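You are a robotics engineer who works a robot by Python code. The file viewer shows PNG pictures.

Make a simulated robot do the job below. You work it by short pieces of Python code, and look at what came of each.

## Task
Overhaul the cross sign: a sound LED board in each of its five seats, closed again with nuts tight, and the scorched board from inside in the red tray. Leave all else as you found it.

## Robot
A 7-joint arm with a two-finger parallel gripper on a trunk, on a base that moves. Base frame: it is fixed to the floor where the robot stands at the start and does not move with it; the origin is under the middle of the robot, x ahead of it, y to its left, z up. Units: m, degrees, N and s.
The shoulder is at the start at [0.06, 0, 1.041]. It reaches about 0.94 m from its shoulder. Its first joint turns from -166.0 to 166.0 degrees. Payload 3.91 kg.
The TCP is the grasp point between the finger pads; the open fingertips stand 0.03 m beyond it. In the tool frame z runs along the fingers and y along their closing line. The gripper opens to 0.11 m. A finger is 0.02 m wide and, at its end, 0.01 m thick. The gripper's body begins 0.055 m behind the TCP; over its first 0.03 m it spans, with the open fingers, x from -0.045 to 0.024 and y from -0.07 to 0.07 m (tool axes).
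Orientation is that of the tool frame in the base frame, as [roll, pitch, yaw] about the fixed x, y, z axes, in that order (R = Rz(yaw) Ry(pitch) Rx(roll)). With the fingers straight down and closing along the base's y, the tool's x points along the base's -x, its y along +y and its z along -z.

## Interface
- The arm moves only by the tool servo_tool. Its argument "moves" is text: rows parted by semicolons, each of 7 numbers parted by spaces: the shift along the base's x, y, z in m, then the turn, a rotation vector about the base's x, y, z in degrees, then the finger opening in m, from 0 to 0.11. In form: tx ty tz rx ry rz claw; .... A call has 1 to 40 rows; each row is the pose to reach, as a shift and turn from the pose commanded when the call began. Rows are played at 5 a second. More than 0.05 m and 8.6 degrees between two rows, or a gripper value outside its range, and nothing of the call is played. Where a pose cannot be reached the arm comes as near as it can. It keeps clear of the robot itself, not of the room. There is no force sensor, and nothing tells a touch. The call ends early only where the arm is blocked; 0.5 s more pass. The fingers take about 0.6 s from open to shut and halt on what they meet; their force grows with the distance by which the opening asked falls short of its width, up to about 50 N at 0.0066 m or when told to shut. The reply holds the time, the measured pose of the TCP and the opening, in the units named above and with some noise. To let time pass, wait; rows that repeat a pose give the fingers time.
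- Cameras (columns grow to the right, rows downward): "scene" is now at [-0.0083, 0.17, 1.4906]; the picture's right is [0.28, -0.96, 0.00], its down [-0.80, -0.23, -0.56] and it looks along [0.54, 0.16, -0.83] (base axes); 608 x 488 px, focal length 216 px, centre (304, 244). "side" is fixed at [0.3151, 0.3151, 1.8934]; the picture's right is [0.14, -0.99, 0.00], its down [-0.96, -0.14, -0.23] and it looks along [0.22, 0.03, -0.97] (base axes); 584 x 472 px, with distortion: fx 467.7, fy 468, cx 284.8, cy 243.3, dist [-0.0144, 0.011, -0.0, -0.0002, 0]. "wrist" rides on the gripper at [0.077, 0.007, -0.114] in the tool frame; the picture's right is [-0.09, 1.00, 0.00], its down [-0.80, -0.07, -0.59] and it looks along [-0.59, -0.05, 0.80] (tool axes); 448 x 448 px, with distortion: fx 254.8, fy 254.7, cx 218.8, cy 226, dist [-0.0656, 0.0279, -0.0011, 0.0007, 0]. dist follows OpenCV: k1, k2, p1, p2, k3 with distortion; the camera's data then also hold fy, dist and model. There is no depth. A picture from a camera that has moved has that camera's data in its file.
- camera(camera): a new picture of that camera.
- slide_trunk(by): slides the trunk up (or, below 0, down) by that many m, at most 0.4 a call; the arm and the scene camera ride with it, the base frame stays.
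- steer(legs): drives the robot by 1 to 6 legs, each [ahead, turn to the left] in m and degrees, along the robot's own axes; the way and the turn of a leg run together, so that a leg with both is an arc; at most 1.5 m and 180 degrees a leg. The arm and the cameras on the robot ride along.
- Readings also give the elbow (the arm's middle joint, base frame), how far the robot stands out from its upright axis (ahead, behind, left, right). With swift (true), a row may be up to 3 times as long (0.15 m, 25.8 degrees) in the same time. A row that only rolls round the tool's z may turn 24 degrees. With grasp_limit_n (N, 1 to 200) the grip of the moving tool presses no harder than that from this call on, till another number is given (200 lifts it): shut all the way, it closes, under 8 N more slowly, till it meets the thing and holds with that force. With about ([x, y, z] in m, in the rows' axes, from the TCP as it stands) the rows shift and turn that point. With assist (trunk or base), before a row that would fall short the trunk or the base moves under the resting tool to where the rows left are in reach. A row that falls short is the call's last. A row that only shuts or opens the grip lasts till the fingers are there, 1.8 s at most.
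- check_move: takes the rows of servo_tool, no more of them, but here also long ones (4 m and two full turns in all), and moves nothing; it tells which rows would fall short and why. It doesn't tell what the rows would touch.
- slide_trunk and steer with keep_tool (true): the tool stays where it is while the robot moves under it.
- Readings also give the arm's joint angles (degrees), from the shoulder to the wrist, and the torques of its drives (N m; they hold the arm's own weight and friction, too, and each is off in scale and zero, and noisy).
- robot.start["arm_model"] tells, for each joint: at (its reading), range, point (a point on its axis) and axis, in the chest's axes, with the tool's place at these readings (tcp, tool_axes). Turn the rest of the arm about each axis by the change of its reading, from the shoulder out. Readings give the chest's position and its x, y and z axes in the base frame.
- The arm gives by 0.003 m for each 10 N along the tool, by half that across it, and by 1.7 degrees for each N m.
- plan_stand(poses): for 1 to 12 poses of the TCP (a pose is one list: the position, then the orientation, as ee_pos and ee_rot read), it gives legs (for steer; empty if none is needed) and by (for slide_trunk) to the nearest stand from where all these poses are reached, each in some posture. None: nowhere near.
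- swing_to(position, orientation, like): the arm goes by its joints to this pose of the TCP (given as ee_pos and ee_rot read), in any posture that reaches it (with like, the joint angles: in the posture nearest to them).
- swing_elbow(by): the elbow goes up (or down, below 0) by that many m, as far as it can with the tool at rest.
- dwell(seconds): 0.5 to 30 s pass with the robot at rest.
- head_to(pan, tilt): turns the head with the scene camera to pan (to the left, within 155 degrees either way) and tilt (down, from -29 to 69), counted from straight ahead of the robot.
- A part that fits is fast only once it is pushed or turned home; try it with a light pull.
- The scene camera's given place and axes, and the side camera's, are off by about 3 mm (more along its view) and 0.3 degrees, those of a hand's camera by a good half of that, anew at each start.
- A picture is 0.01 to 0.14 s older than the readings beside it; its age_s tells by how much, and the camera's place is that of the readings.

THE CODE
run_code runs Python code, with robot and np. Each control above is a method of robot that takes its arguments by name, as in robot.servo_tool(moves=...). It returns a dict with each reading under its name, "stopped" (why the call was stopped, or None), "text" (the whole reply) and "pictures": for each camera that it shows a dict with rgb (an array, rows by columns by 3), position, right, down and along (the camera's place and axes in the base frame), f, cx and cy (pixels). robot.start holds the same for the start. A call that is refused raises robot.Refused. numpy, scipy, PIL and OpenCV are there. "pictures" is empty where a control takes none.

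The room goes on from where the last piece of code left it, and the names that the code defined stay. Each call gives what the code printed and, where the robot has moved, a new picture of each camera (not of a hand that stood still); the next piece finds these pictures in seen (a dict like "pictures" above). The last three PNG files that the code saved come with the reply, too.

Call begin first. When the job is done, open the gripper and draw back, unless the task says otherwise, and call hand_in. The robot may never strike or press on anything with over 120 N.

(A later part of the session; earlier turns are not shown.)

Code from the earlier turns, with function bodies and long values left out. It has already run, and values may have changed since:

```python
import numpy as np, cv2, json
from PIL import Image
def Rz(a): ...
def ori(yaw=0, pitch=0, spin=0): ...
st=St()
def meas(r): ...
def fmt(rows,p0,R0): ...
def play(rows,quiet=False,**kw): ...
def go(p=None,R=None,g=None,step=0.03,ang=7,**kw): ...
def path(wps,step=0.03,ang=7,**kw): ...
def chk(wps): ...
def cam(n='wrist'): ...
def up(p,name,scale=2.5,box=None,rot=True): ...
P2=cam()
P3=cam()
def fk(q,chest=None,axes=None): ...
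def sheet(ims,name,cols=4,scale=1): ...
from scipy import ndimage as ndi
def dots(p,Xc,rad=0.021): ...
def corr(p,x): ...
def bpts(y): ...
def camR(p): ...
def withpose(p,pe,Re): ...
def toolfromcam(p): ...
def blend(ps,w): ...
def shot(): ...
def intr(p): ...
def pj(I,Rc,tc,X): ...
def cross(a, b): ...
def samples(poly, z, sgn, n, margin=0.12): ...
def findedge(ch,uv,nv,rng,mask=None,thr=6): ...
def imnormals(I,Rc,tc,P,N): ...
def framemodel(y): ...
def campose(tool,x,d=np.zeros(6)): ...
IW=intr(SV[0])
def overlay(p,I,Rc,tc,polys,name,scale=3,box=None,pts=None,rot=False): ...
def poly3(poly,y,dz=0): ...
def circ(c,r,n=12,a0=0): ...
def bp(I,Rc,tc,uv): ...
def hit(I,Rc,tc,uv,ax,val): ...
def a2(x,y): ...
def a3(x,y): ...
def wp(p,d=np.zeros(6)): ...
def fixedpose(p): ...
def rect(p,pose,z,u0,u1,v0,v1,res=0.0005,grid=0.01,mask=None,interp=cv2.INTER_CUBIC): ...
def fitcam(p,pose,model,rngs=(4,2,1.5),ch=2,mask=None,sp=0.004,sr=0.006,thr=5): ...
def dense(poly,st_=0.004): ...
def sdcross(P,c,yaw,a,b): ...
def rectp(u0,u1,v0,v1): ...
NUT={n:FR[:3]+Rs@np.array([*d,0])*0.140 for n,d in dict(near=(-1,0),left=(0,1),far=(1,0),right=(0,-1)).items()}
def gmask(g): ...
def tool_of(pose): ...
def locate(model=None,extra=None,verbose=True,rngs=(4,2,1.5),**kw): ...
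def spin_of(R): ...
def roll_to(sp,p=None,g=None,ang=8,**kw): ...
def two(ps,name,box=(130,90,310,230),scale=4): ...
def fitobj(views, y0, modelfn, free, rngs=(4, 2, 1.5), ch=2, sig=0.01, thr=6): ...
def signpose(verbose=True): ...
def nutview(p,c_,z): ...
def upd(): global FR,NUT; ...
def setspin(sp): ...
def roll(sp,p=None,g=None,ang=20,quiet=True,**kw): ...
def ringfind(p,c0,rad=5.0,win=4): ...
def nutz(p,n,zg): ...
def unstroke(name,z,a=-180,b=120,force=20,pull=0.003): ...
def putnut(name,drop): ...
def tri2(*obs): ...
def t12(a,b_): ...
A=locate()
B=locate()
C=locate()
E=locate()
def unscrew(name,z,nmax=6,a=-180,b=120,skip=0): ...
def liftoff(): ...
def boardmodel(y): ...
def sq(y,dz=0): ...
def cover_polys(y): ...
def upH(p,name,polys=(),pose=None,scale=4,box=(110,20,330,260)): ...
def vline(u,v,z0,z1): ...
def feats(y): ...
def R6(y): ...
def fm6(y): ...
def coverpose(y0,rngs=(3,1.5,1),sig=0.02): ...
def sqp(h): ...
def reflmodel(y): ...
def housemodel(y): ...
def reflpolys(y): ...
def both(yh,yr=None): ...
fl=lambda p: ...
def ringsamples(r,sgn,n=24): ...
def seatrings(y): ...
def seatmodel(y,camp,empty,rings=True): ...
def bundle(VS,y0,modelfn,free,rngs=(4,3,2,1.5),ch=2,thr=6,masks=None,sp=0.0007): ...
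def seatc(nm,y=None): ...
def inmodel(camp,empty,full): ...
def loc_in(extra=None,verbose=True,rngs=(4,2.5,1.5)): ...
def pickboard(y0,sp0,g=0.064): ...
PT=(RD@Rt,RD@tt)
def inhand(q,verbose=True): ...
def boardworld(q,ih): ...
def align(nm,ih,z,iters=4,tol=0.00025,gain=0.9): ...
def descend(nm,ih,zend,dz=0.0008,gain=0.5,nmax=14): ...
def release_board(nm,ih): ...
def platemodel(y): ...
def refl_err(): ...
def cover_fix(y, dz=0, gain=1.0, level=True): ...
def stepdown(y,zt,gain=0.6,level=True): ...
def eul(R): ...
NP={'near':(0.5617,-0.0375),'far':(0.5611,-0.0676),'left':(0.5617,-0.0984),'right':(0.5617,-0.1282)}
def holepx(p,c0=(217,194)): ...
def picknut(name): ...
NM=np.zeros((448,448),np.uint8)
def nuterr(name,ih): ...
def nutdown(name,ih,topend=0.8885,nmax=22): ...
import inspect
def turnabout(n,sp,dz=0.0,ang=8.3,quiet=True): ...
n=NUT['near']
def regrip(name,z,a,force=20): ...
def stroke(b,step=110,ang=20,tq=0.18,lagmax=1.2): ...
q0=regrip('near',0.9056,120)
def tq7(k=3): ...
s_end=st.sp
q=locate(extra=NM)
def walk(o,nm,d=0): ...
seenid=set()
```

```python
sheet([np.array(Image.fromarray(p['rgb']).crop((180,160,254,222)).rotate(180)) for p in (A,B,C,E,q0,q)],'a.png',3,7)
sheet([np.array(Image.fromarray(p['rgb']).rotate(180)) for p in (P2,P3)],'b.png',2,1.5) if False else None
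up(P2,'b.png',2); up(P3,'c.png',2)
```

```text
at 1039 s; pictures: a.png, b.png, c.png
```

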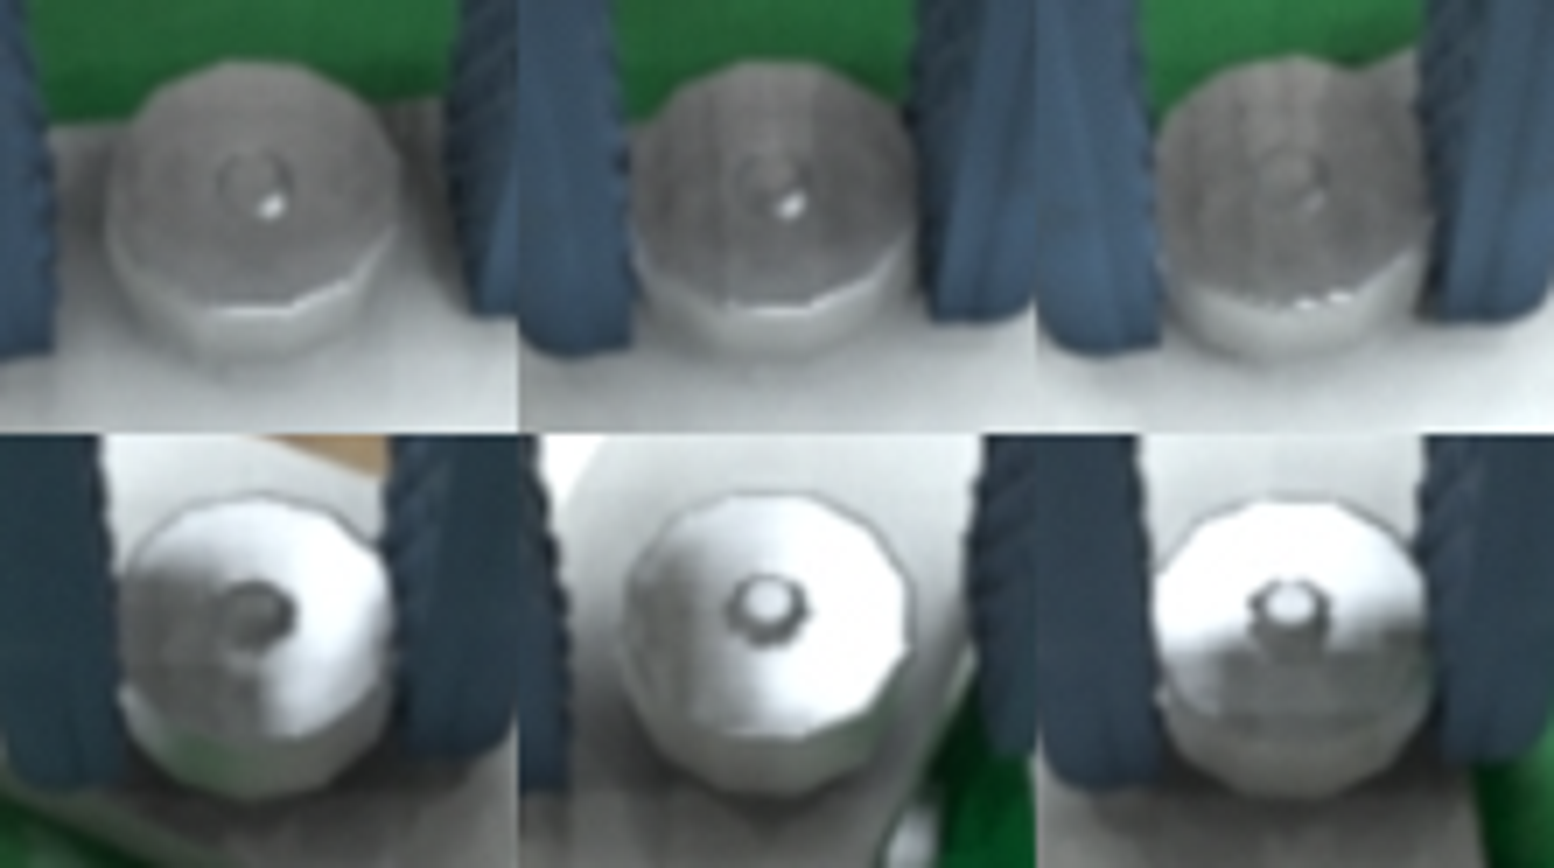

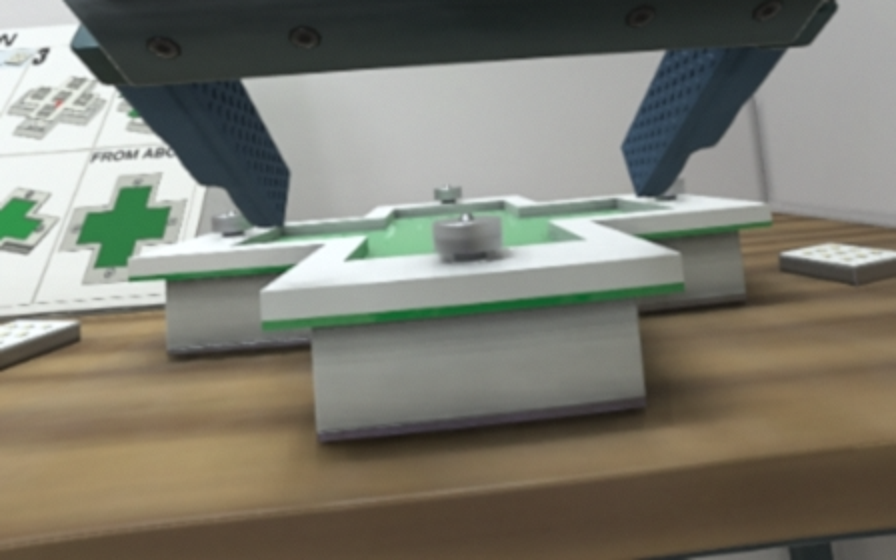

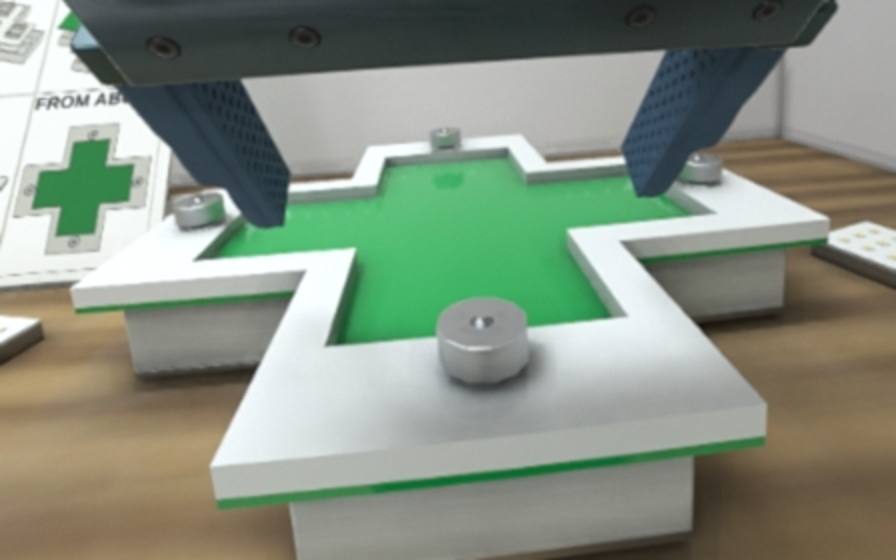

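```python
upd(); n=NUT['near']; print(n)
go(g=0.03,quiet=True); go((n[0],n[1],0.9062),quiet=True); go(g=0,grasp_limit_n=35)
while st.sp>-175:
    roll(st.sp-(12 if st.sp>-65 else 6),ang=6); t_=tq7(2); print(st.sp,np.round(t_,4),np.round((meas(st.last)[0]-st.p)*1000,1))
    if t_[0]>0.3 or t_[2]>0.0241: break
q=locate(extra=NM); print(nutz(q,n,0.886)); two([q],'a.png')
```

```text
sign moved (mm, mm, deg) [-0.4  -0.53] 0.3 130 31
[0.5528 0.0612 0.8725]
t1041 at [0.5538 0.0619 0.9047] err [ 1.   0.6 -1.5] [0.1 0.  0. ] g 0.0233 q [30.3, 19.2, 15.8, 134.5, -11.1, 27.5, -97.0] tq [0.02, -12.47, 0.95, -4.01, 0.11, 0.03, -0.05]
79.5 [ 0.03   -0.0001  0.0233] [ 1.   0.6 -1.5]
67.5 [0.03   0.     0.0233] [ 1.   0.6 -1.6]
55.5 [ 0.025  -0.      0.0233] [ 1.   0.6 -1.6]
43.5 [-0.035   0.1     0.0233] [ 1.   0.6 -1.6]
31.5 [0.085  0.1    0.0233] [ 1.   0.6 -1.6]
19.5 [0.07   0.1001 0.0233] [ 1.   0.5 -1.6]
7.5 [0.07   0.1001 0.0233] [ 1.   0.5 -1.6]
-4.5 [0.065  0.     0.0233] [ 0.9  0.7 -1.7]
-16.5 [0.12   0.0502 0.0233] [ 0.9  0.7 -1.7]
-28.5 [0.125  0.2001 0.0233] [ 1.   0.6 -1.7]
-40.5 [0.11   0.3    0.0233] [ 1.   0.6 -1.7]
-52.5 [0.145  0.4    0.0233] [ 0.9  0.7 -1.7]
-64.5 [0.115  0.3    0.0233] [ 0.9  0.7 -1.7]
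-76.5 [0.08   0.25   0.0233] [ 0.9  0.8 -1.7]
-82.5 [0.235  0.3999 0.0233] [ 1.   0.7 -1.6]
-88.5 [0.175  0.4499 0.0233] [ 1.   0.7 -1.6]
-94.5 [0.2    0.3499 0.0233] [ 1.   0.7 -1.6]
-100.5 [0.25   0.5    0.0233] [ 1.   0.7 -1.6]
-106.5 [0.175  0.3999 0.0233] [ 1.   0.7 -1.6]
-112.5 [0.375  0.45   0.0231] [ 1.   0.7 -1.6]
true-cmd [ 0.43  0.17 -0.58] [0.05 0.08 0.29] meas-cmd [ 1.01  0.73 -1.6 ] n 30 cost 10
(np.float64(0.8856999999999988), np.float64(0.8975365216044787), array([217.1245, 196.2369]), np.float64(2.014943392892509))
at 1067 s; pictures: scene, wrist, side, a.png
```

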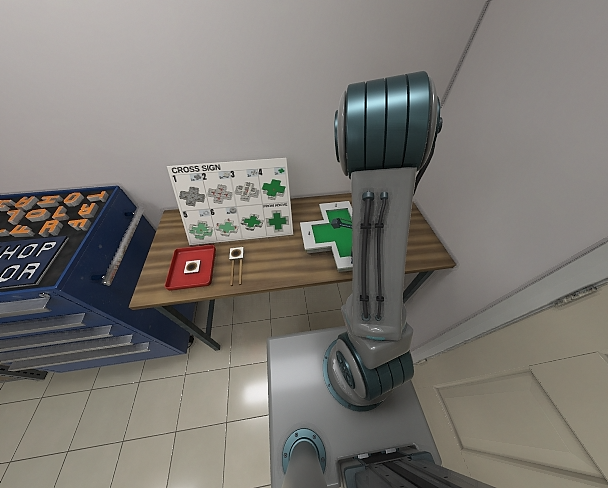

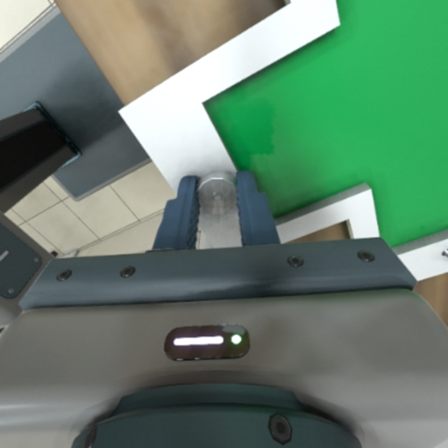

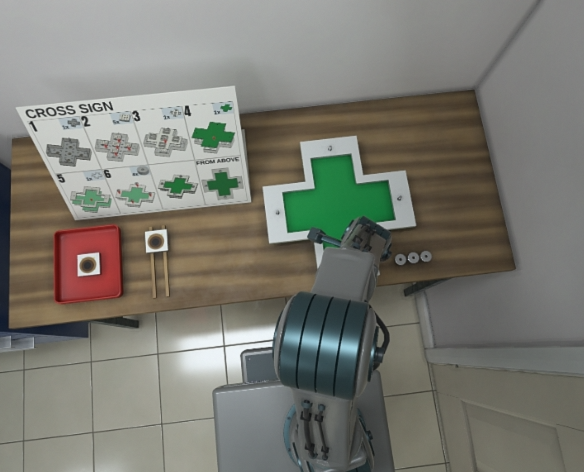

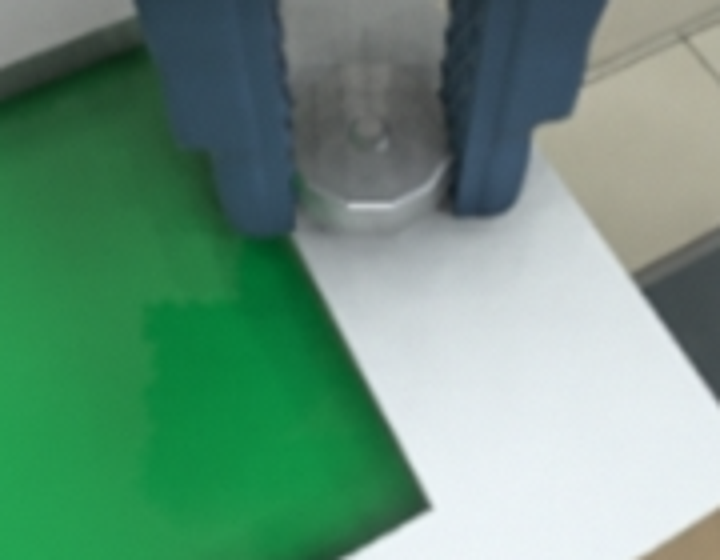

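```python
ims=[shot()]
print(tq7(3))
for i in range(5):
    roll(st.sp-2); t_=tq7(3); print(st.sp,np.round(t_,4),np.round((meas(st.last)[0]-st.p)*1000,1))
    if t_[0]>0.48 or t_[2]>0.0243: break
ims.append(shot()); two(ims,'a.png'); signpose()
```

```text
(np.float64(0.18666666666666668), np.float64(0.13333331641013563), 0.0231)
-114.5 [0.27   0.4    0.0231] [ 1.   0.6 -1.6]
-116.5 [0.1167 0.2333 0.0231] [ 1.   0.5 -1.6]
-118.5 [0.2267 0.4333 0.0231] [ 1.   0.5 -1.6]
-120.5 [0.22   0.4001 0.0231] [ 1.   0.5 -1.6]
-122.5 [0.1967 0.4334 0.0231] [ 1.1  0.5 -1.6]
sign moved (mm, mm, deg) [-0.5  -0.66] 0.32 122 33
at 1075 s; pictures: scene, wrist, side, a.png
```

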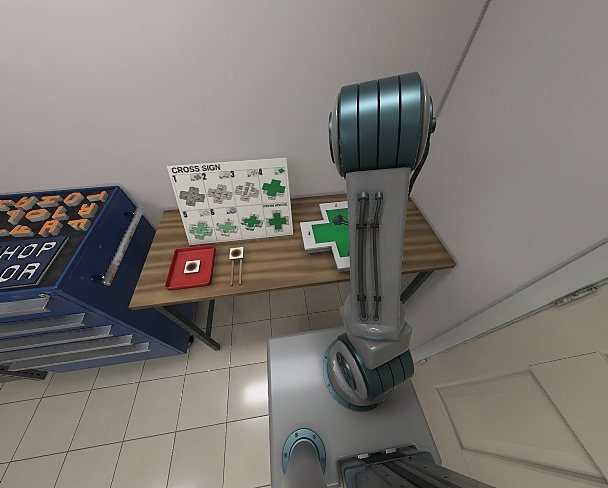

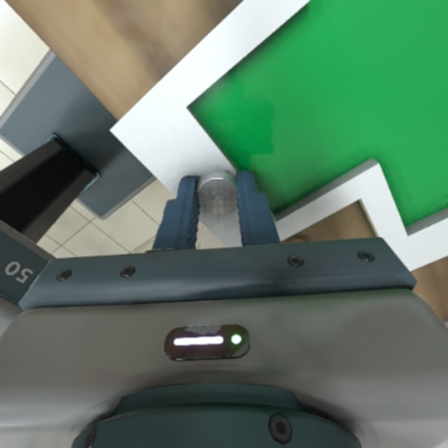

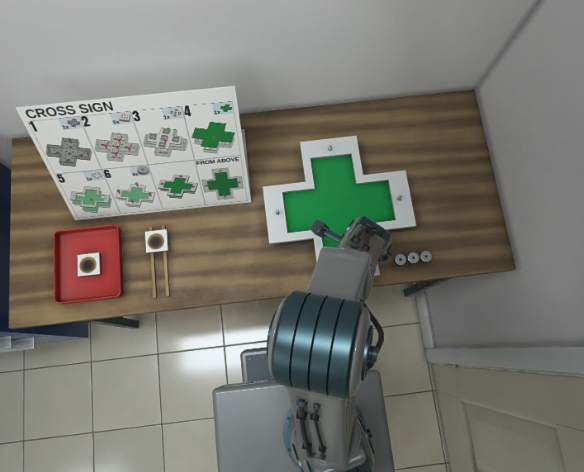

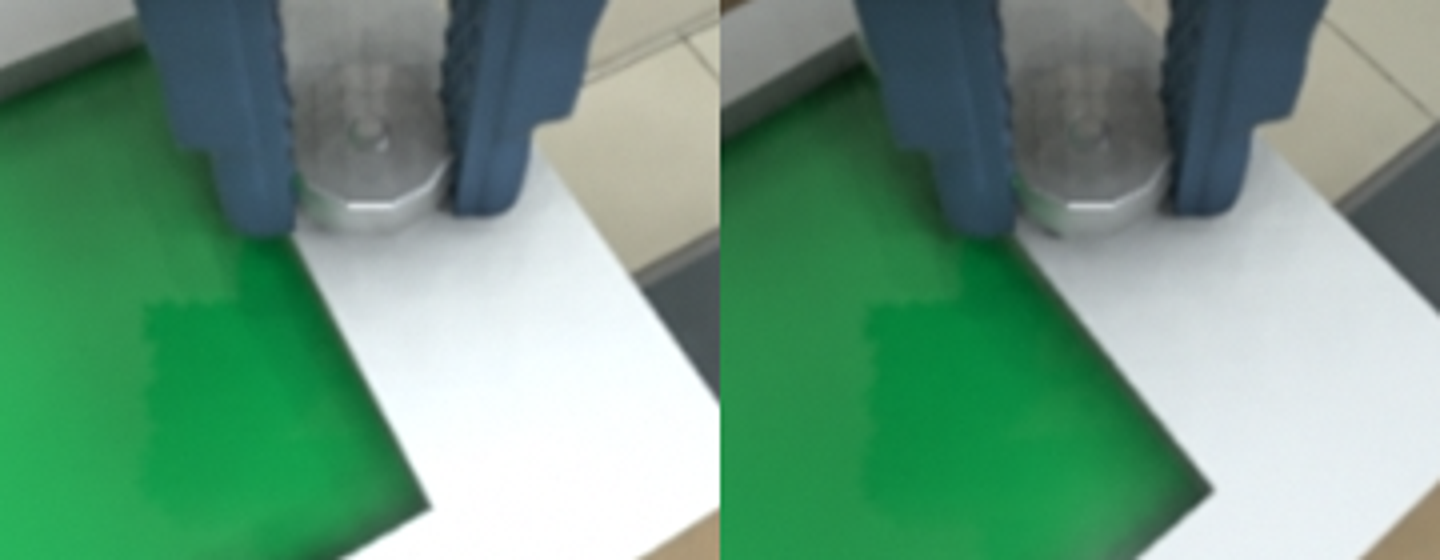

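```python
go(g=0.036,quiet=True); roll(-90,ang=10); go((n[0],n[1],0.9058),quiet=True)
NA=[locate(extra=None) for i in range(3)]
go((n[0],n[1],0.955),step=0.02,quiet=True); roll(0,ang=20)
print(P2.keys(), P2.get('q'), P2.get('cmd'))
pe2,Re2=toolfromcam(P2); print(pe2,Re2)
print(chk([((0.53,0.0634,0.96),ori(0,30,0),0.11),((0.503,0.0634,0.9166),ori(0,60,0),0.11)]))
sheet([np.array(Image.fromarray(p['rgb']).crop((180,160,254,222)).rotate(180)) for p in (A,NA[0])],'a.png',2,10)
```

```text
true-cmd [-0.14 -0.83  0.46] [-0.08 -0.   -0.03] meas-cmd [ 0.02 -0.66  0.3 ] n 25 cost 8
true-cmd [-0.13 -0.84  0.42] [-0.08 -0.   -0.02] meas-cmd [ 0.02 -0.66  0.3 ] n 25 cost 7
true-cmd [-0.14 -0.83  0.46] [-0.08 -0.   -0.03] meas-cmd [ 0.02 -0.66  0.3 ] n 25 cost 8
dict_keys(['position', 'right', 'down', 'along', 'f', 'cx', 'cy', 'fy', 'dist', 'model', 'age_s', 'rgb', 'tool']) None None
[0.503  0.0634 0.9166] [[-0.5007  0.003   0.8656]
 [ 0.0022  1.     -0.0022]
 [-0.8656  0.0008 -0.5007]]
would fall short: row 1, 2 (row 1: joint 4 at its end (1 is at the shoulder); short by 0.009 m and 10.0 degrees; the last pose is in reach with the trunk moved by -0.3 m; with assist the robot looks for a place from which the rows are in reach)
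None
at 1080 s; pictures: scene, wrist, side, a.png
```

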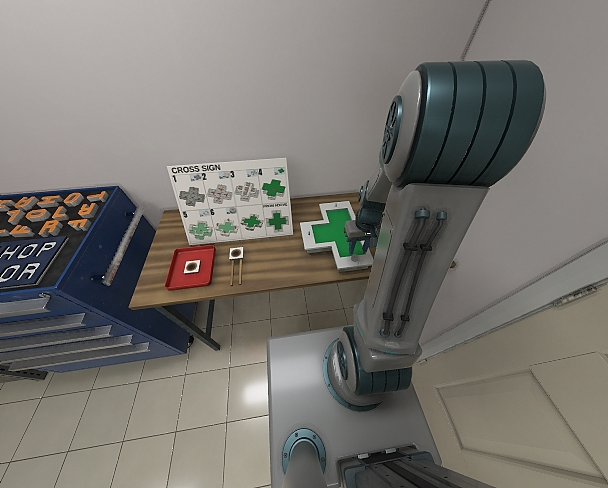

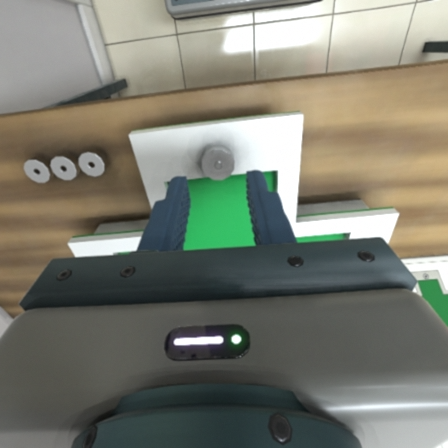

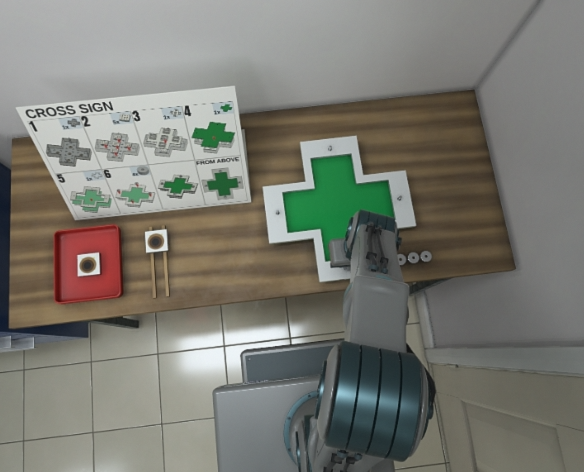

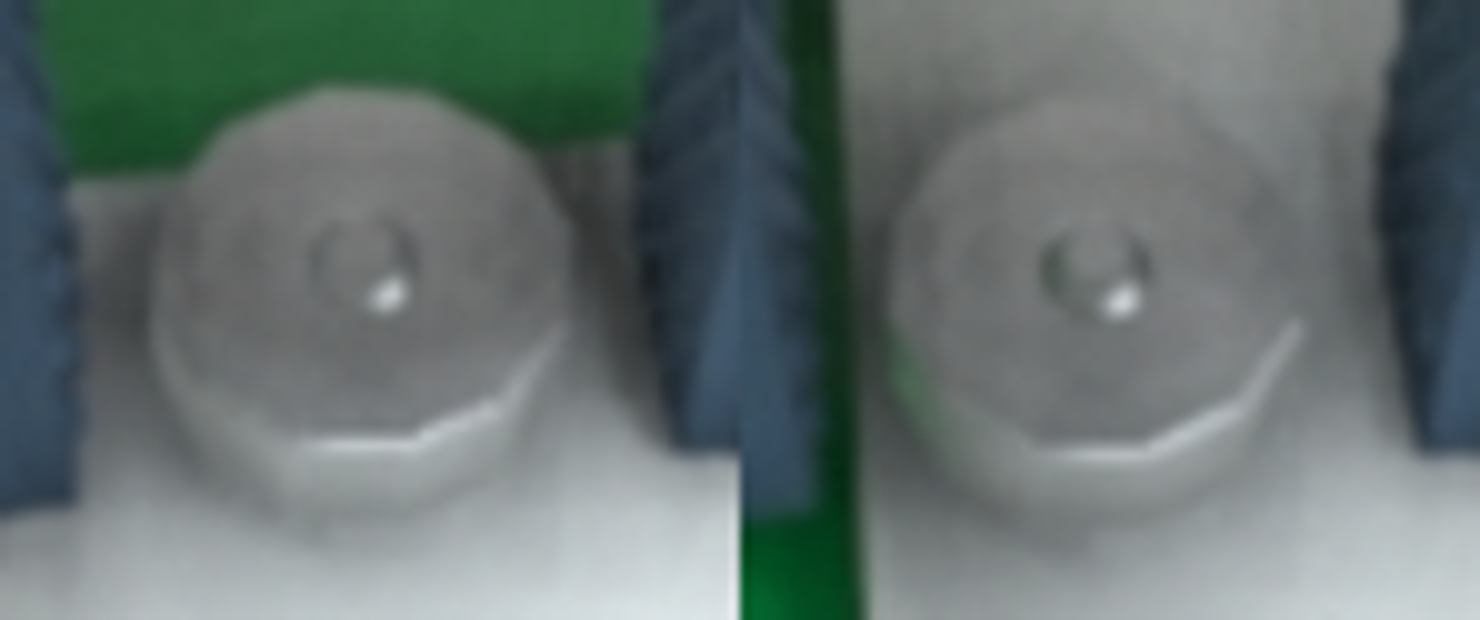

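```python
def depthpx(p):
    g=np.array(Image.fromarray(p['rgb']).crop((180,160,254,222)).rotate(180)).astype(float).mean(2)
    G=ndi.zoom(g,10,order=3,grid_mode=True,mode='nearest')
    sub=ndi.gaussian_filter(G,4)-ndi.gaussian_filter(G,20)
    y,x=np.unravel_index(np.argmax(sub[240:360,330:450]),(120,120)); y+=240; x+=330
    prof=sub[:,x-60:x+10].mean(1); y2=y+100+np.argmax(prof[y+100:y+200])
    return x/10,y/10,y2/10,(y2-y)/10
for nm,p in [('A',A),('B',B)]+[('now',x) for x in NA]: print(nm,depthpx(p))
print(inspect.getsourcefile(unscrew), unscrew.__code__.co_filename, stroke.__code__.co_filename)
```

```text
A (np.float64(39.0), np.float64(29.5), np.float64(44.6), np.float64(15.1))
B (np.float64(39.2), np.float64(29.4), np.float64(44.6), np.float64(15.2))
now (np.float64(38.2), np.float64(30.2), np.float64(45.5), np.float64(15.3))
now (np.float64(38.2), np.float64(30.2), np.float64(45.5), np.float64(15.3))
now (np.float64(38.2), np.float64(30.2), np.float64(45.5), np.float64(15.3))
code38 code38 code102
at 1080 s; pictures: none, as the robot has not moved
```

```python
def picknut2(name):
    u,v=NP[name]; go((st.p[0],st.p[1],0.955),quiet=True); roll(90,(u,v,0.955),g=0.036); go((u,v,0.885),step=0.02,quiet=True); q=locate()
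    e=q['true'][0]-st.p; e=np.clip(e,-0.001,0.001)*0.5
    go((u-e[0],v-e[1],0.8525),step=0.008)
    for i in range(3):
        a=shot(); zt=0.832-a['tool'][0][2]; c,k=holepx(a); nh=hit(IW,*PT,[c],2,zt)[0]; d=Rz(90)@np.r_[nh[:2],0]
        print(' open: hole',np.round(c,1),round(k),'offset',np.round(d*1000,2))
        if np.abs(d).max()<0.0006 or i==2 or np.abs(d).max()>0.004: break
        go(st.p+0.8*d,quiet=True)
    go(g=0,grasp_limit_n=20); b_=locate()
    go(st.p+[0,0,0.015],step=0.005,quiet=True); go((st.p[0],st.p[1],0.955),step=0.02,quiet=True); h=shot()
    zt=0.832-b_['tool'][0][2]; c,k=holepx(h); nh=hit(IW,*PT,[c],2,zt)[0]; print('hole px',c,k,'in hand',nh*1000,'w',st.last['gripper_width'])
    return np.r_[nh,0],[a,b_,h]
st.sp=0
NIH,ims=picknut2('far'); two(ims,'a.png',(150,120,290,230),3.5)
```

```text
true-cmd [-0.44  0.18  0.32] [ 0.04 -0.11 -0.21] meas-cmd [-0.16  1.26 -0.8 ] n 12 cost 1
t1086 at [ 0.5612 -0.0678  0.8529] err [-0.1 -0.1  0.4] [-0.  -0.1 -0.3] g 0.0362 q [31.9, 31.6, -1.8, 123.8, 2.8, 24.6, -126.0] tq [-0.08, -17.08, -0.07, -4.07, 0.03, -0.02, 0.01]
 open: hole [217.2 193.6] 121 offset [-0.38 -0.85  0.  ]
 open: hole [217.3 193.6] 113 offset [-0.44 -0.73  0.  ]
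 open: hole [216.2 195.4] 138 offset [0.32 0.2  0.  ]
t1088 at [ 0.5605 -0.0682  0.8532] err [-0.2  0.8  0.7] [-0.  -0.2 -0.3] g 0.0248 q [32.1, 31.5, -1.8, 123.9, 2.8, 24.6, -126.1] tq [-0.08, -16.01, -0.1, -4.32, 0.03, -0.13, 0.01]
true-cmd [-0.37  0.21  1.55] [ 0.04 -0.13 -0.17] meas-cmd [-0.21  0.78  0.7 ] n 5 cost 1
hole px [217.1837 195.9389] 155.29042022744 in hand [  0.8837   0.2392 -21.1162] w 0.0248
at 1090 s; pictures: scene, wrist, side, a.png
```

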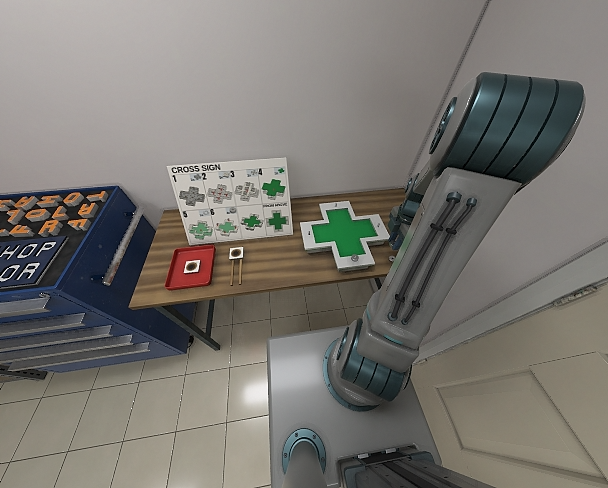

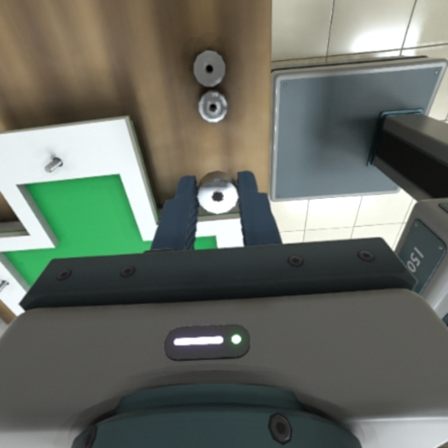

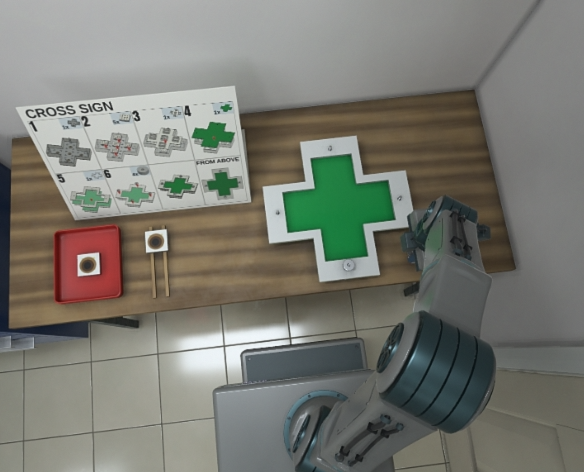

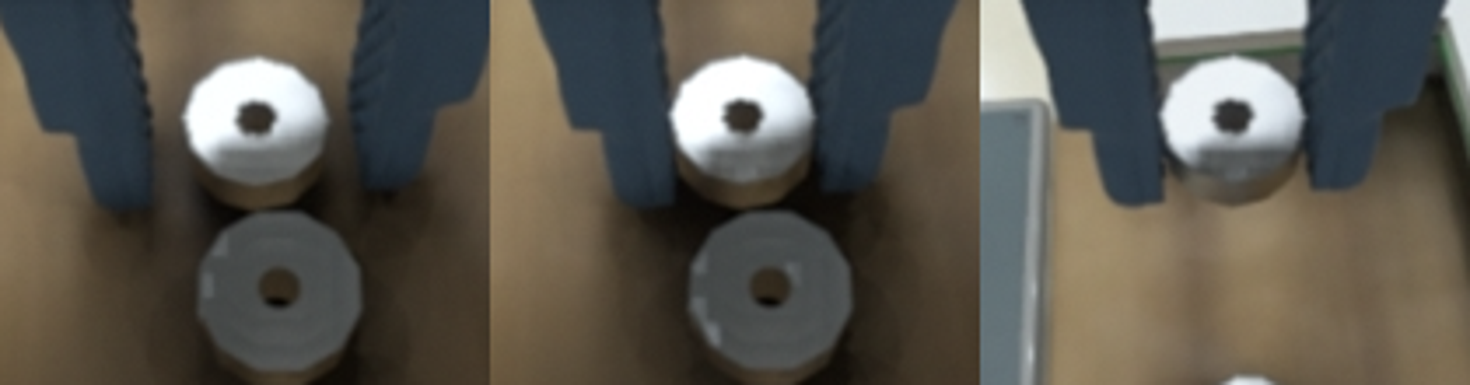

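```python
upd(); n=NUT['far']; print(n)
roll(150,(n[0],n[1],0.955)); go((n[0],n[1],0.935),quiet=True); 
q,e,top=nuterr('far',NIH); go(st.p-[0.7*e[0],0.7*e[1],0.008],quiet=True)
hist,top=nutdown('far',NIH)
two([hist[0],hist[len(hist)//2],hist[-1]],'a.png',(150,120,290,230),3.5)
```

```text
sign moved (mm, mm, deg) [-0.47 -0.62] 0.3 153 40
[0.8327 0.0634 0.8725]
 cmd z 0.9350 nut-stud [-1.13 -0.86] top z 0.9141 lag 0.3 meas 1.6 hole [217.2 196.3] [-23.49, 1.69, -6.64]
 cmd z 0.9270 nut-stud [-1.13  1.11] top z 0.9065 lag 0.6 meas 0.5 hole [217.2 196.3] [-23.9, 1.84, -6.54]
 cmd z 0.9255 nut-stud [-0.89 -0.27] top z 0.9037 lag -0.7 meas 0.3 hole [217.2 196.3] [-23.91, 1.85, -6.59]
 cmd z 0.9240 nut-stud [0.53 0.35] top z 0.9024 lag -0.5 meas -0.4 hole [217.2 196.3] [-23.83, 1.69, -6.56]
 cmd z 0.9230 nut-stud [0.39 0.29] top z 0.9023 lag 0.4 meas 0.7 hole [217.2 196.3] [-23.01, 1.79, -6.84]
 cmd z 0.9220 nut-stud [0.07 0.46] top z 0.9015 lag 0.6 meas 0.8 hole [217.2 196.3] [-24.15, 1.61, -6.67]
 cmd z 0.9210 nut-stud [-0.46 -0.4 ] top z 0.8997 lag -0.2 meas -0.4 hole [217.2 196.3] [-23.5, 1.84, -6.6]
 cmd z 0.9200 nut-stud [-0.34  0.3 ] top z 0.8993 lag 0.4 meas -0.2 hole [217.2 196.3] [-23.31, 1.66, -6.96]
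 cmd z 0.9190 nut-stud [-0.05  0.53] top z 0.8980 lag 0.2 meas 1.3 hole [217.2 196.3] [-23.56, 1.78, -6.61]
 cmd z 0.9170 nut-stud [0.3  0.23] top z 0.8962 lag 0.3 meas 0.2 hole [217.2 196.3] [-23.86, 1.77, -7.47]
 cmd z 0.9150 nut-stud [ 0.55 -0.36] top z 0.8935 lag -0.4 meas -0.7 hole [217.1 197. ] [-23.64, 1.58, -6.7]
 cmd z 0.9130 nut-stud [ 0.53 -0.35] top z 0.8922 lag 0.3 meas -0.9 hole [217.2 197.5] [-23.51, 1.67, -6.82]
 cmd z 0.9110 nut-stud [ 0.58 -0.33] top z 0.8904 lag 0.6 meas -0.1 hole [217.4 198. ] [-24.47, 2.01, -6.9]
 cmd z 0.9096 nut-stud [ 0.44 -0.25] top z 0.8897 lag 1.2 meas 1.3 hole [217.7 198.1] [-21.9, 1.54, -6.32]
at 1100 s; pictures: scene, wrist, side, a.png
```

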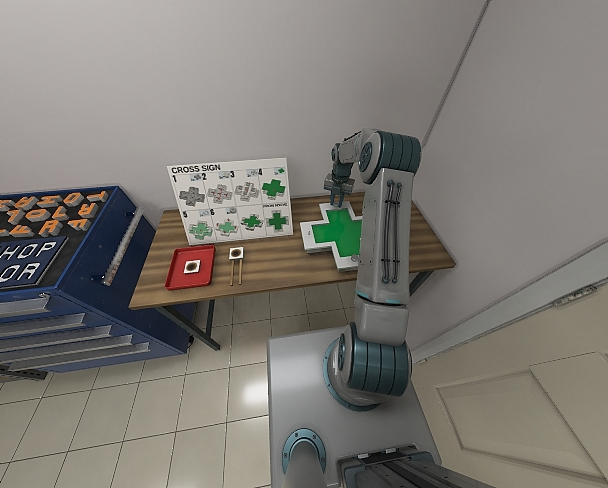

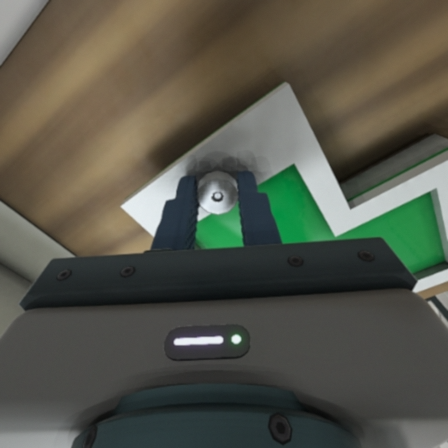

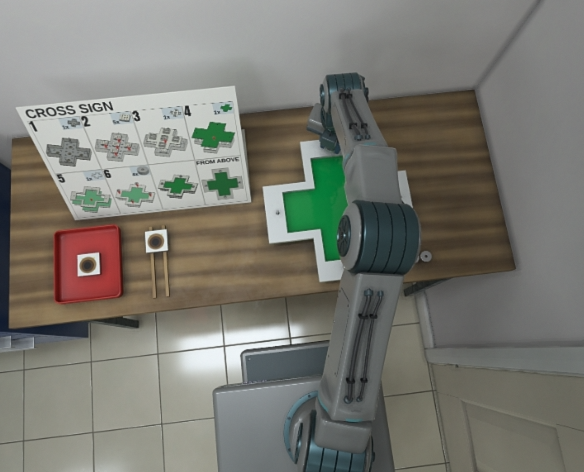

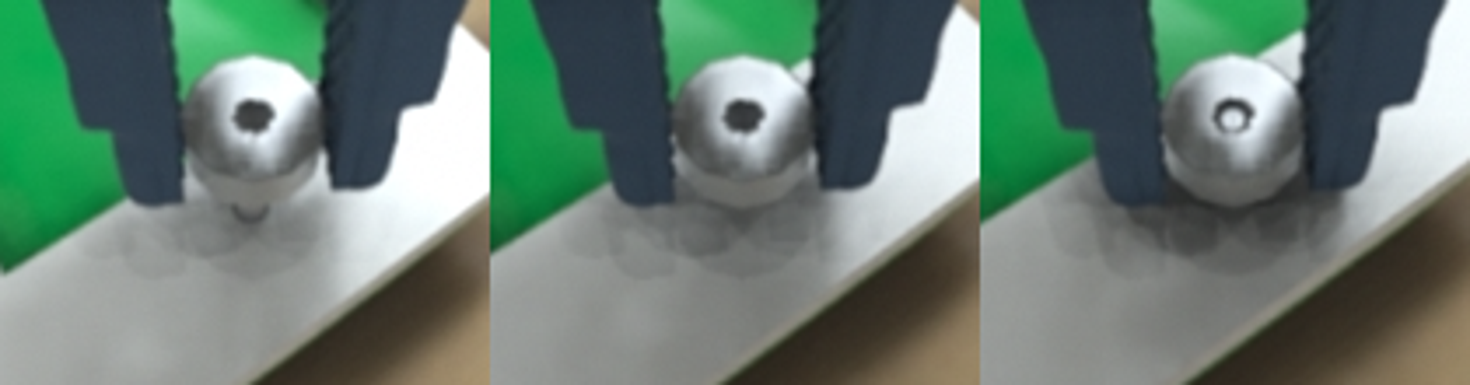

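```python
go(st.p-[0,0,0.0008]); q0=locate(extra=NM); print(nutz(q0,n,0.8895))
turnabout(n,60,dz=-0.0001,quiet=False); q1=locate(extra=NM); print(nutz(q1,n,0.889))
go((n[0],n[1],st.p[2]),quiet=True)
stroke(-155); TOT={'far':305}
q2=locate(extra=NM); print(nutz(q2,n,0.8885))
z=st.p[2]; go(st.p+[0,0,0.0035]); q3=locate(extra=NM); print(nutz(q3,n,0.8885)); go((n[0],n[1],z))
two([q0,q1,q3],'a.png',(150,120,290,230),3.5)
```

```text
t1100 at [0.8331 0.0626 0.9109] err [-1.2 -0.5  2.1] [-0.2 -0.2 -0.2] g 0.0245 q [16.3, 49.5, 13.0, 75.0, -12.0, 56.7, -151.1] tq [-0.17, -22.34, 1.64, -5.88, 0.02, -0.18, 0.0]
true-cmd [-0.29 -0.05  1.92] [-0.15 -0.14 -0.26] meas-cmd [-1.16 -0.46  2.08] n 33 cost 5
(np.float64(0.8889999999999985), np.float64(0.10126571677268584), array([217.1858, 196.0798]), np.float64(9.579853863109864))
t1103 at [0.8316 0.0632 0.9106] err [-0.8  1.3  1.9] [-0.   0.1 -0.1] g 0.0236 q [4.3, 49.1, -7.5, 75.1, 6.6, 56.3, -73.1] tq [0.12, -21.66, -1.61, -6.14, -0.05, -0.07, 0.0]
true-cmd [-1.14  0.    0.43] [-0.11  0.07  0.05] meas-cmd [-0.78  1.33  1.88] n 27 cost 19
(np.float64(0.8869999999999987), np.float64(1.2804934269421588), array([217.4204, 196.9489]), np.float64(6.662725245531233))
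  sp -50 err [-0.2  1.5  1.7] lag 0.0 j7 tq 0.05 w 0.0236
  sp -155 err [2.3 0.6 0.2] lag -0.0 j7 tq 0.05 w 0.0236
true-cmd [0.77 0.22 0.57] [ 0.21 -0.29  0.2 ] meas-cmd [2.31 0.64 0.18] n 29 cost 22
(np.float64(0.8893999999999984), np.float64(0.5096557406126755), array([217.1422, 196.9954]), np.float64(5.176561556515588))
t1107 at [0.835  0.0641 0.9089] err [ 2.3  0.6 -3.3] [ 0.1 -0.5 -0.1] g 0.0236 q [-19.2, 59.9, -52.3, 75.5, 48.3, 67.0, 117.7] tq [0.2, -25.61, -8.69, -4.26, -0.81, 0.72, -0.02]
true-cmd [ 1.08  0.6  -2.86] [ 0.06 -0.37 -0.02] meas-cmd [ 2.31  0.64 -3.32] n 31 cost 4
(np.float64(0.8886999999999985), np.float64(0.3032327800228384), array([217.2452, 197.0549]), np.float64(5.087135302121938))
t1108 at [0.835  0.0641 0.9089] err [2.3 0.6 0.2] [ 0.1 -0.3 -0.3] g 0.0236 q [-19.1, 60.0, -52.3, 75.3, 48.3, 67.1, 118.0] tq [0.51, -22.18, -7.64, -3.15, -0.73, 0.59, 0.05]
at 1107 s; pictures: scene, wrist, side, a.png
```

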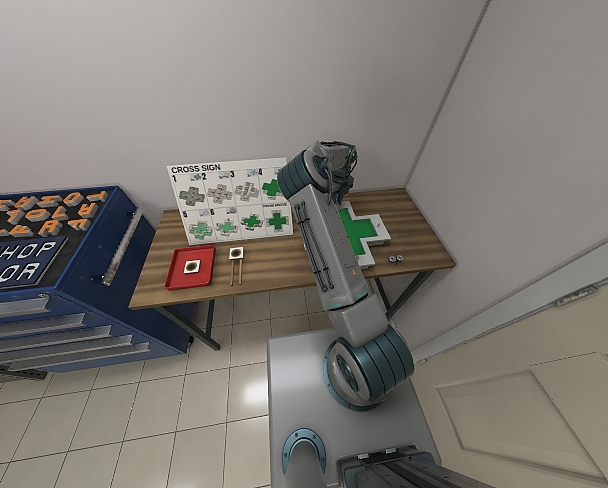

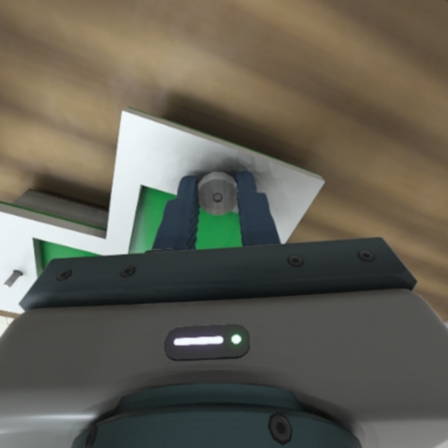

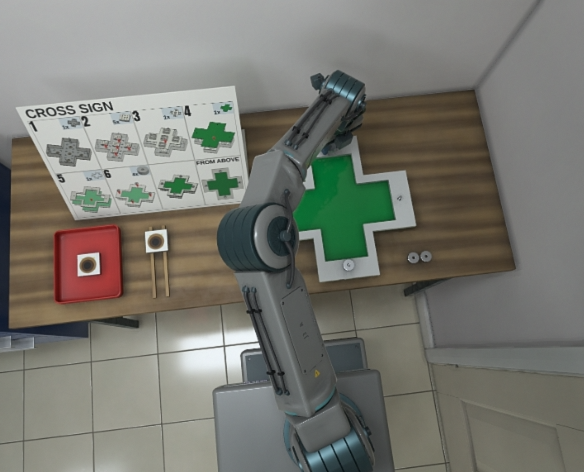

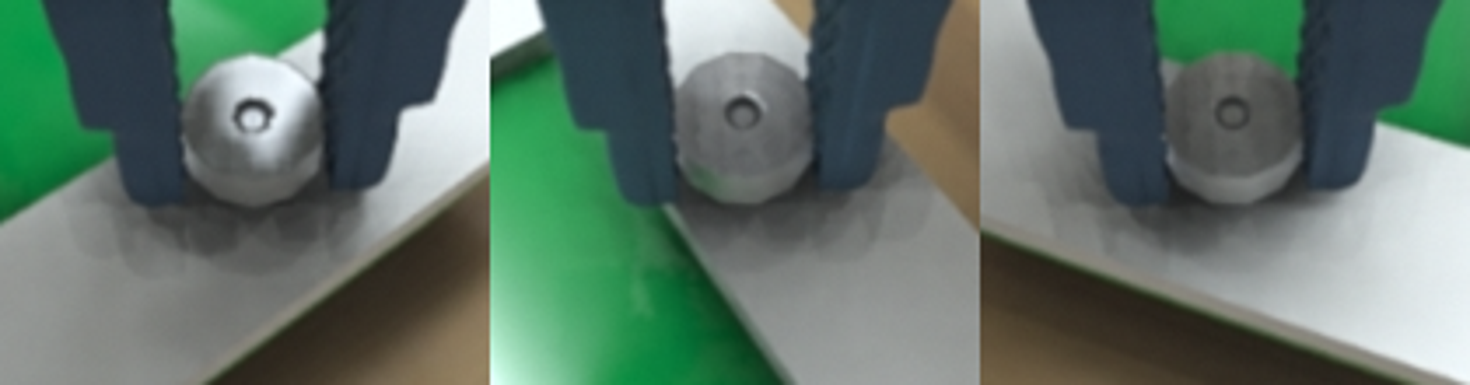

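```python
ims=[]
for z in (0.9080,0.9073,0.9066):
    q0=regrip('far',z,150); ims.append(q0)
    res=stroke(-155); TOT['far']+=150-st.sp
    if res: break
print(TOT)
two(ims,'a.png',(150,120,290,230),3.5)
```

```text
far open: true-stud [-0.72 -0.57] z 0.9086 nut top 0.8886 miss 0.0 px [215.1 195.3]
  w 0.0245
  sp 40 err [0.2 0.6 0.2] lag -0.3 j7 tq 0.02 w 0.0244
  sp -70 err [-0.2  0.7 -0.1] lag 0.0 j7 tq 0.01 w 0.0236
  sp -155 err [ 0.3  0.6 -0.3] lag -0.2 j7 tq 0.04 w 0.0236
far open: true-stud [-0.53 -0.27] z 0.9073 nut top 0.8882 miss 0.1 px [215.7 195.9]
  w 0.0248
  sp 40 err [ 0.6  0.1 -0.3] lag -0.1 j7 tq 0.07 w 0.0242
  sp -70 err [ 0.1  0.6 -0.5] lag -0.1 j7 tq -0.06 w 0.0235
  sp -155 err [ 1.  -0.  -1.3] lag 0.0 j7 tq -0.04 w 0.0235
far open: true-stud [0.27 0.06] z 0.9063 nut top 0.8875 miss 0.1 px [216.8 196.9]
  w 0.0245
  sp 40 err [-0.2  0.2 -0.6] lag -0.2 j7 tq 0.06 w 0.0245
  sp -70 err [-0.1  0.4 -0.7] lag 0.0 j7 tq -0.02 w 0.0243
  sp -155 err [-1.3  0.2 -0.6] lag 0.1 j7 tq -0.01 w 0.0239
{'far': 1220}
at 1142 s; pictures: scene, wrist, side, a.png
```

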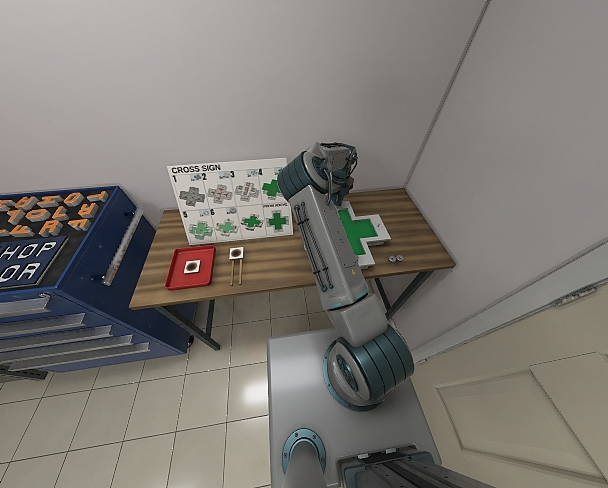

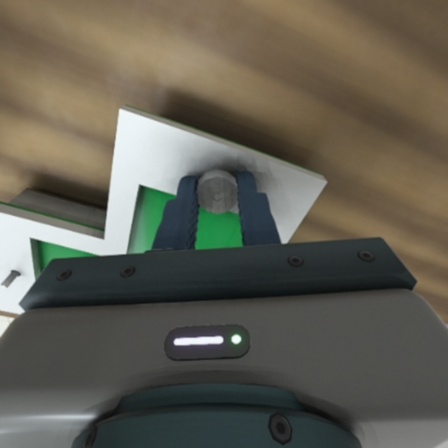

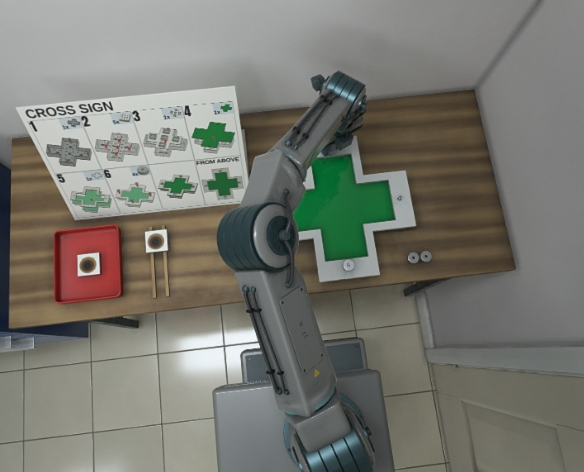

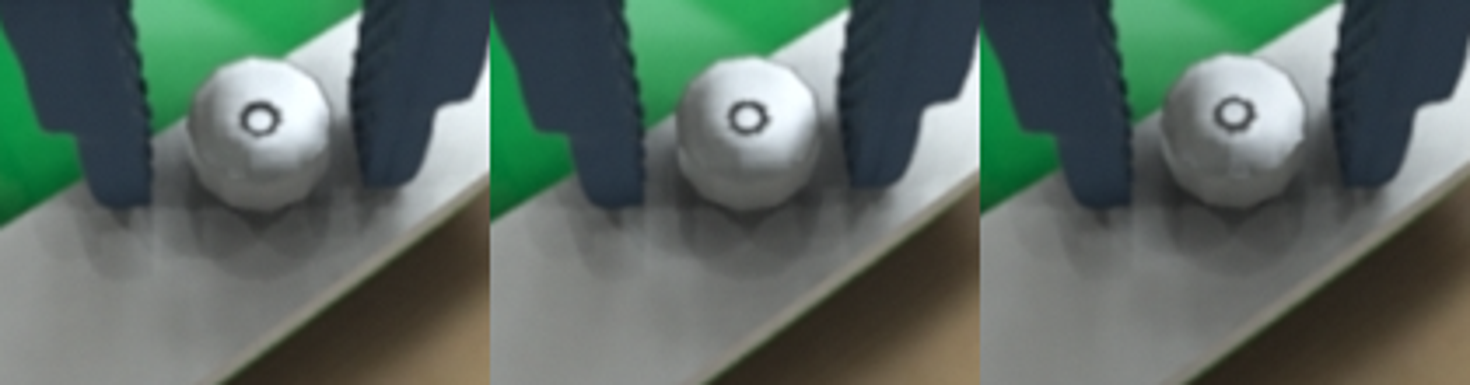

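```python
q0=regrip('far',0.9061,145); res=stroke(25,step=40); TOT['far']+=145-st.sp
q0=regrip('far',0.9060,145,force=35)
def fine(name,b,step=10,past=120,thr=0.085,tmax=0.4):
    log=[]; first=None
    while st.sp>b:
        roll(st.sp-step,ang=5.1); TOT[name]+=step; t_=tq7(3); log.append((TOT[name],*t_))
        print(TOT[name],st.sp,np.round(t_,4),np.round((meas(st.last)[0]-st.p)*1000,1))
        if first is None and len(log)>1 and log[-1][1]>thr and log[-2][1]>thr: first=log[-2][0]
        if t_[0]>tmax or (first is not None and (TOT[name]-first>=past or (t_[2]>0.0243 and log[-2][3]<0.024))): break
    return log,first
LG={}; LG['far']=fine('far',-150); print(LG['far'][1])
q1=locate(extra=NM); two([q0,q1],'a.png')
```

```text
far open: true-stud [-0.16  0.48] z 0.9065 nut top 0.8870 miss 0.1 px [217.  195.4]
  w 0.0253
  sp 105 err [-0.8  0.5 -0.7] lag -0.1 j7 tq 0.05 w 0.0253
  sp 65 err [-0.7  0.4 -0.8] lag -0.1 j7 tq 0.06 w 0.0253
  sp 25 err [-0.6  0.3 -0.9] lag -0.2 j7 tq 0.06 w 0.0253
far open: true-stud [-0.13 -0.28] z 0.9063 nut top 0.8870 miss 0.3 px [215.8 196.3]
  w 0.0241
1350 135 [0.0233 0.2    0.0232] [-0.1 -1.3 -0.6]
1360 125 [ 0.02   -0.      0.0232] [-0.1 -1.3 -0.7]
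1370 115 [0.0167 0.0998 0.0232] [-0.1 -1.3 -0.7]
1380 105 [-0.0067 -0.0002  0.0232] [-0.2 -1.3 -0.7]
1390 95 [0.0467 0.0997 0.0232] [-0.3 -1.3 -0.7]
1400 85 [ 0.0333 -0.1667  0.0232] [-0.2 -1.2 -0.7]
1410 75 [ 0.0733 -0.2     0.0232] [-0.2 -1.2 -0.7]
1420 65 [0.0767 0.1998 0.0232] [-0.1 -1.1 -0.7]
1430 55 [0.1067 0.1335 0.0232] [-0.1 -1.1 -0.7]
1440 45 [0.0933 0.1333 0.0232] [-0.  -1.1 -0.8]
1450 35 [0.1333 0.1334 0.0232] [-0.  -1.1 -0.8]
1460 25 [0.1    0.3    0.0232] [-0.  -1.1 -0.8]
1470 15 [0.1167 0.2668 0.0232] [ 0.1 -1.1 -0.8]
1480 5 [0.1333 0.0002 0.0232] [ 0.9 -0.  -0.6]
1490 -5 [0.1533 0.1    0.0232] [ 0.9 -0.1 -0.6]
1500 -15 [0.18   0.2328 0.0232] [ 0.8 -0.1 -0.6]
1510 -25 [0.1733 0.4332 0.0232] [ 0.6 -0.2 -0.7]
1520 -35 [0.18   0.2331 0.0232] [ 0.6 -0.2 -0.7]
1530 -45 [0.1833 0.4661 0.0232] [ 0.6 -0.  -0.7]
1540 -55 [0.1133 0.2335 0.0232] [ 0.6 -0.1 -0.7]
1550 -65 [0.2333 0.2667 0.0232] [ 0.6 -0.1 -0.7]
1430
true-cmd [ 0.03 -0.58 -0.49] [-0.01 -0.05  0.18] meas-cmd [ 0.55 -0.13 -0.7 ] n 32 cost 6
at 1190 s; pictures: scene, wrist, side, a.png
```

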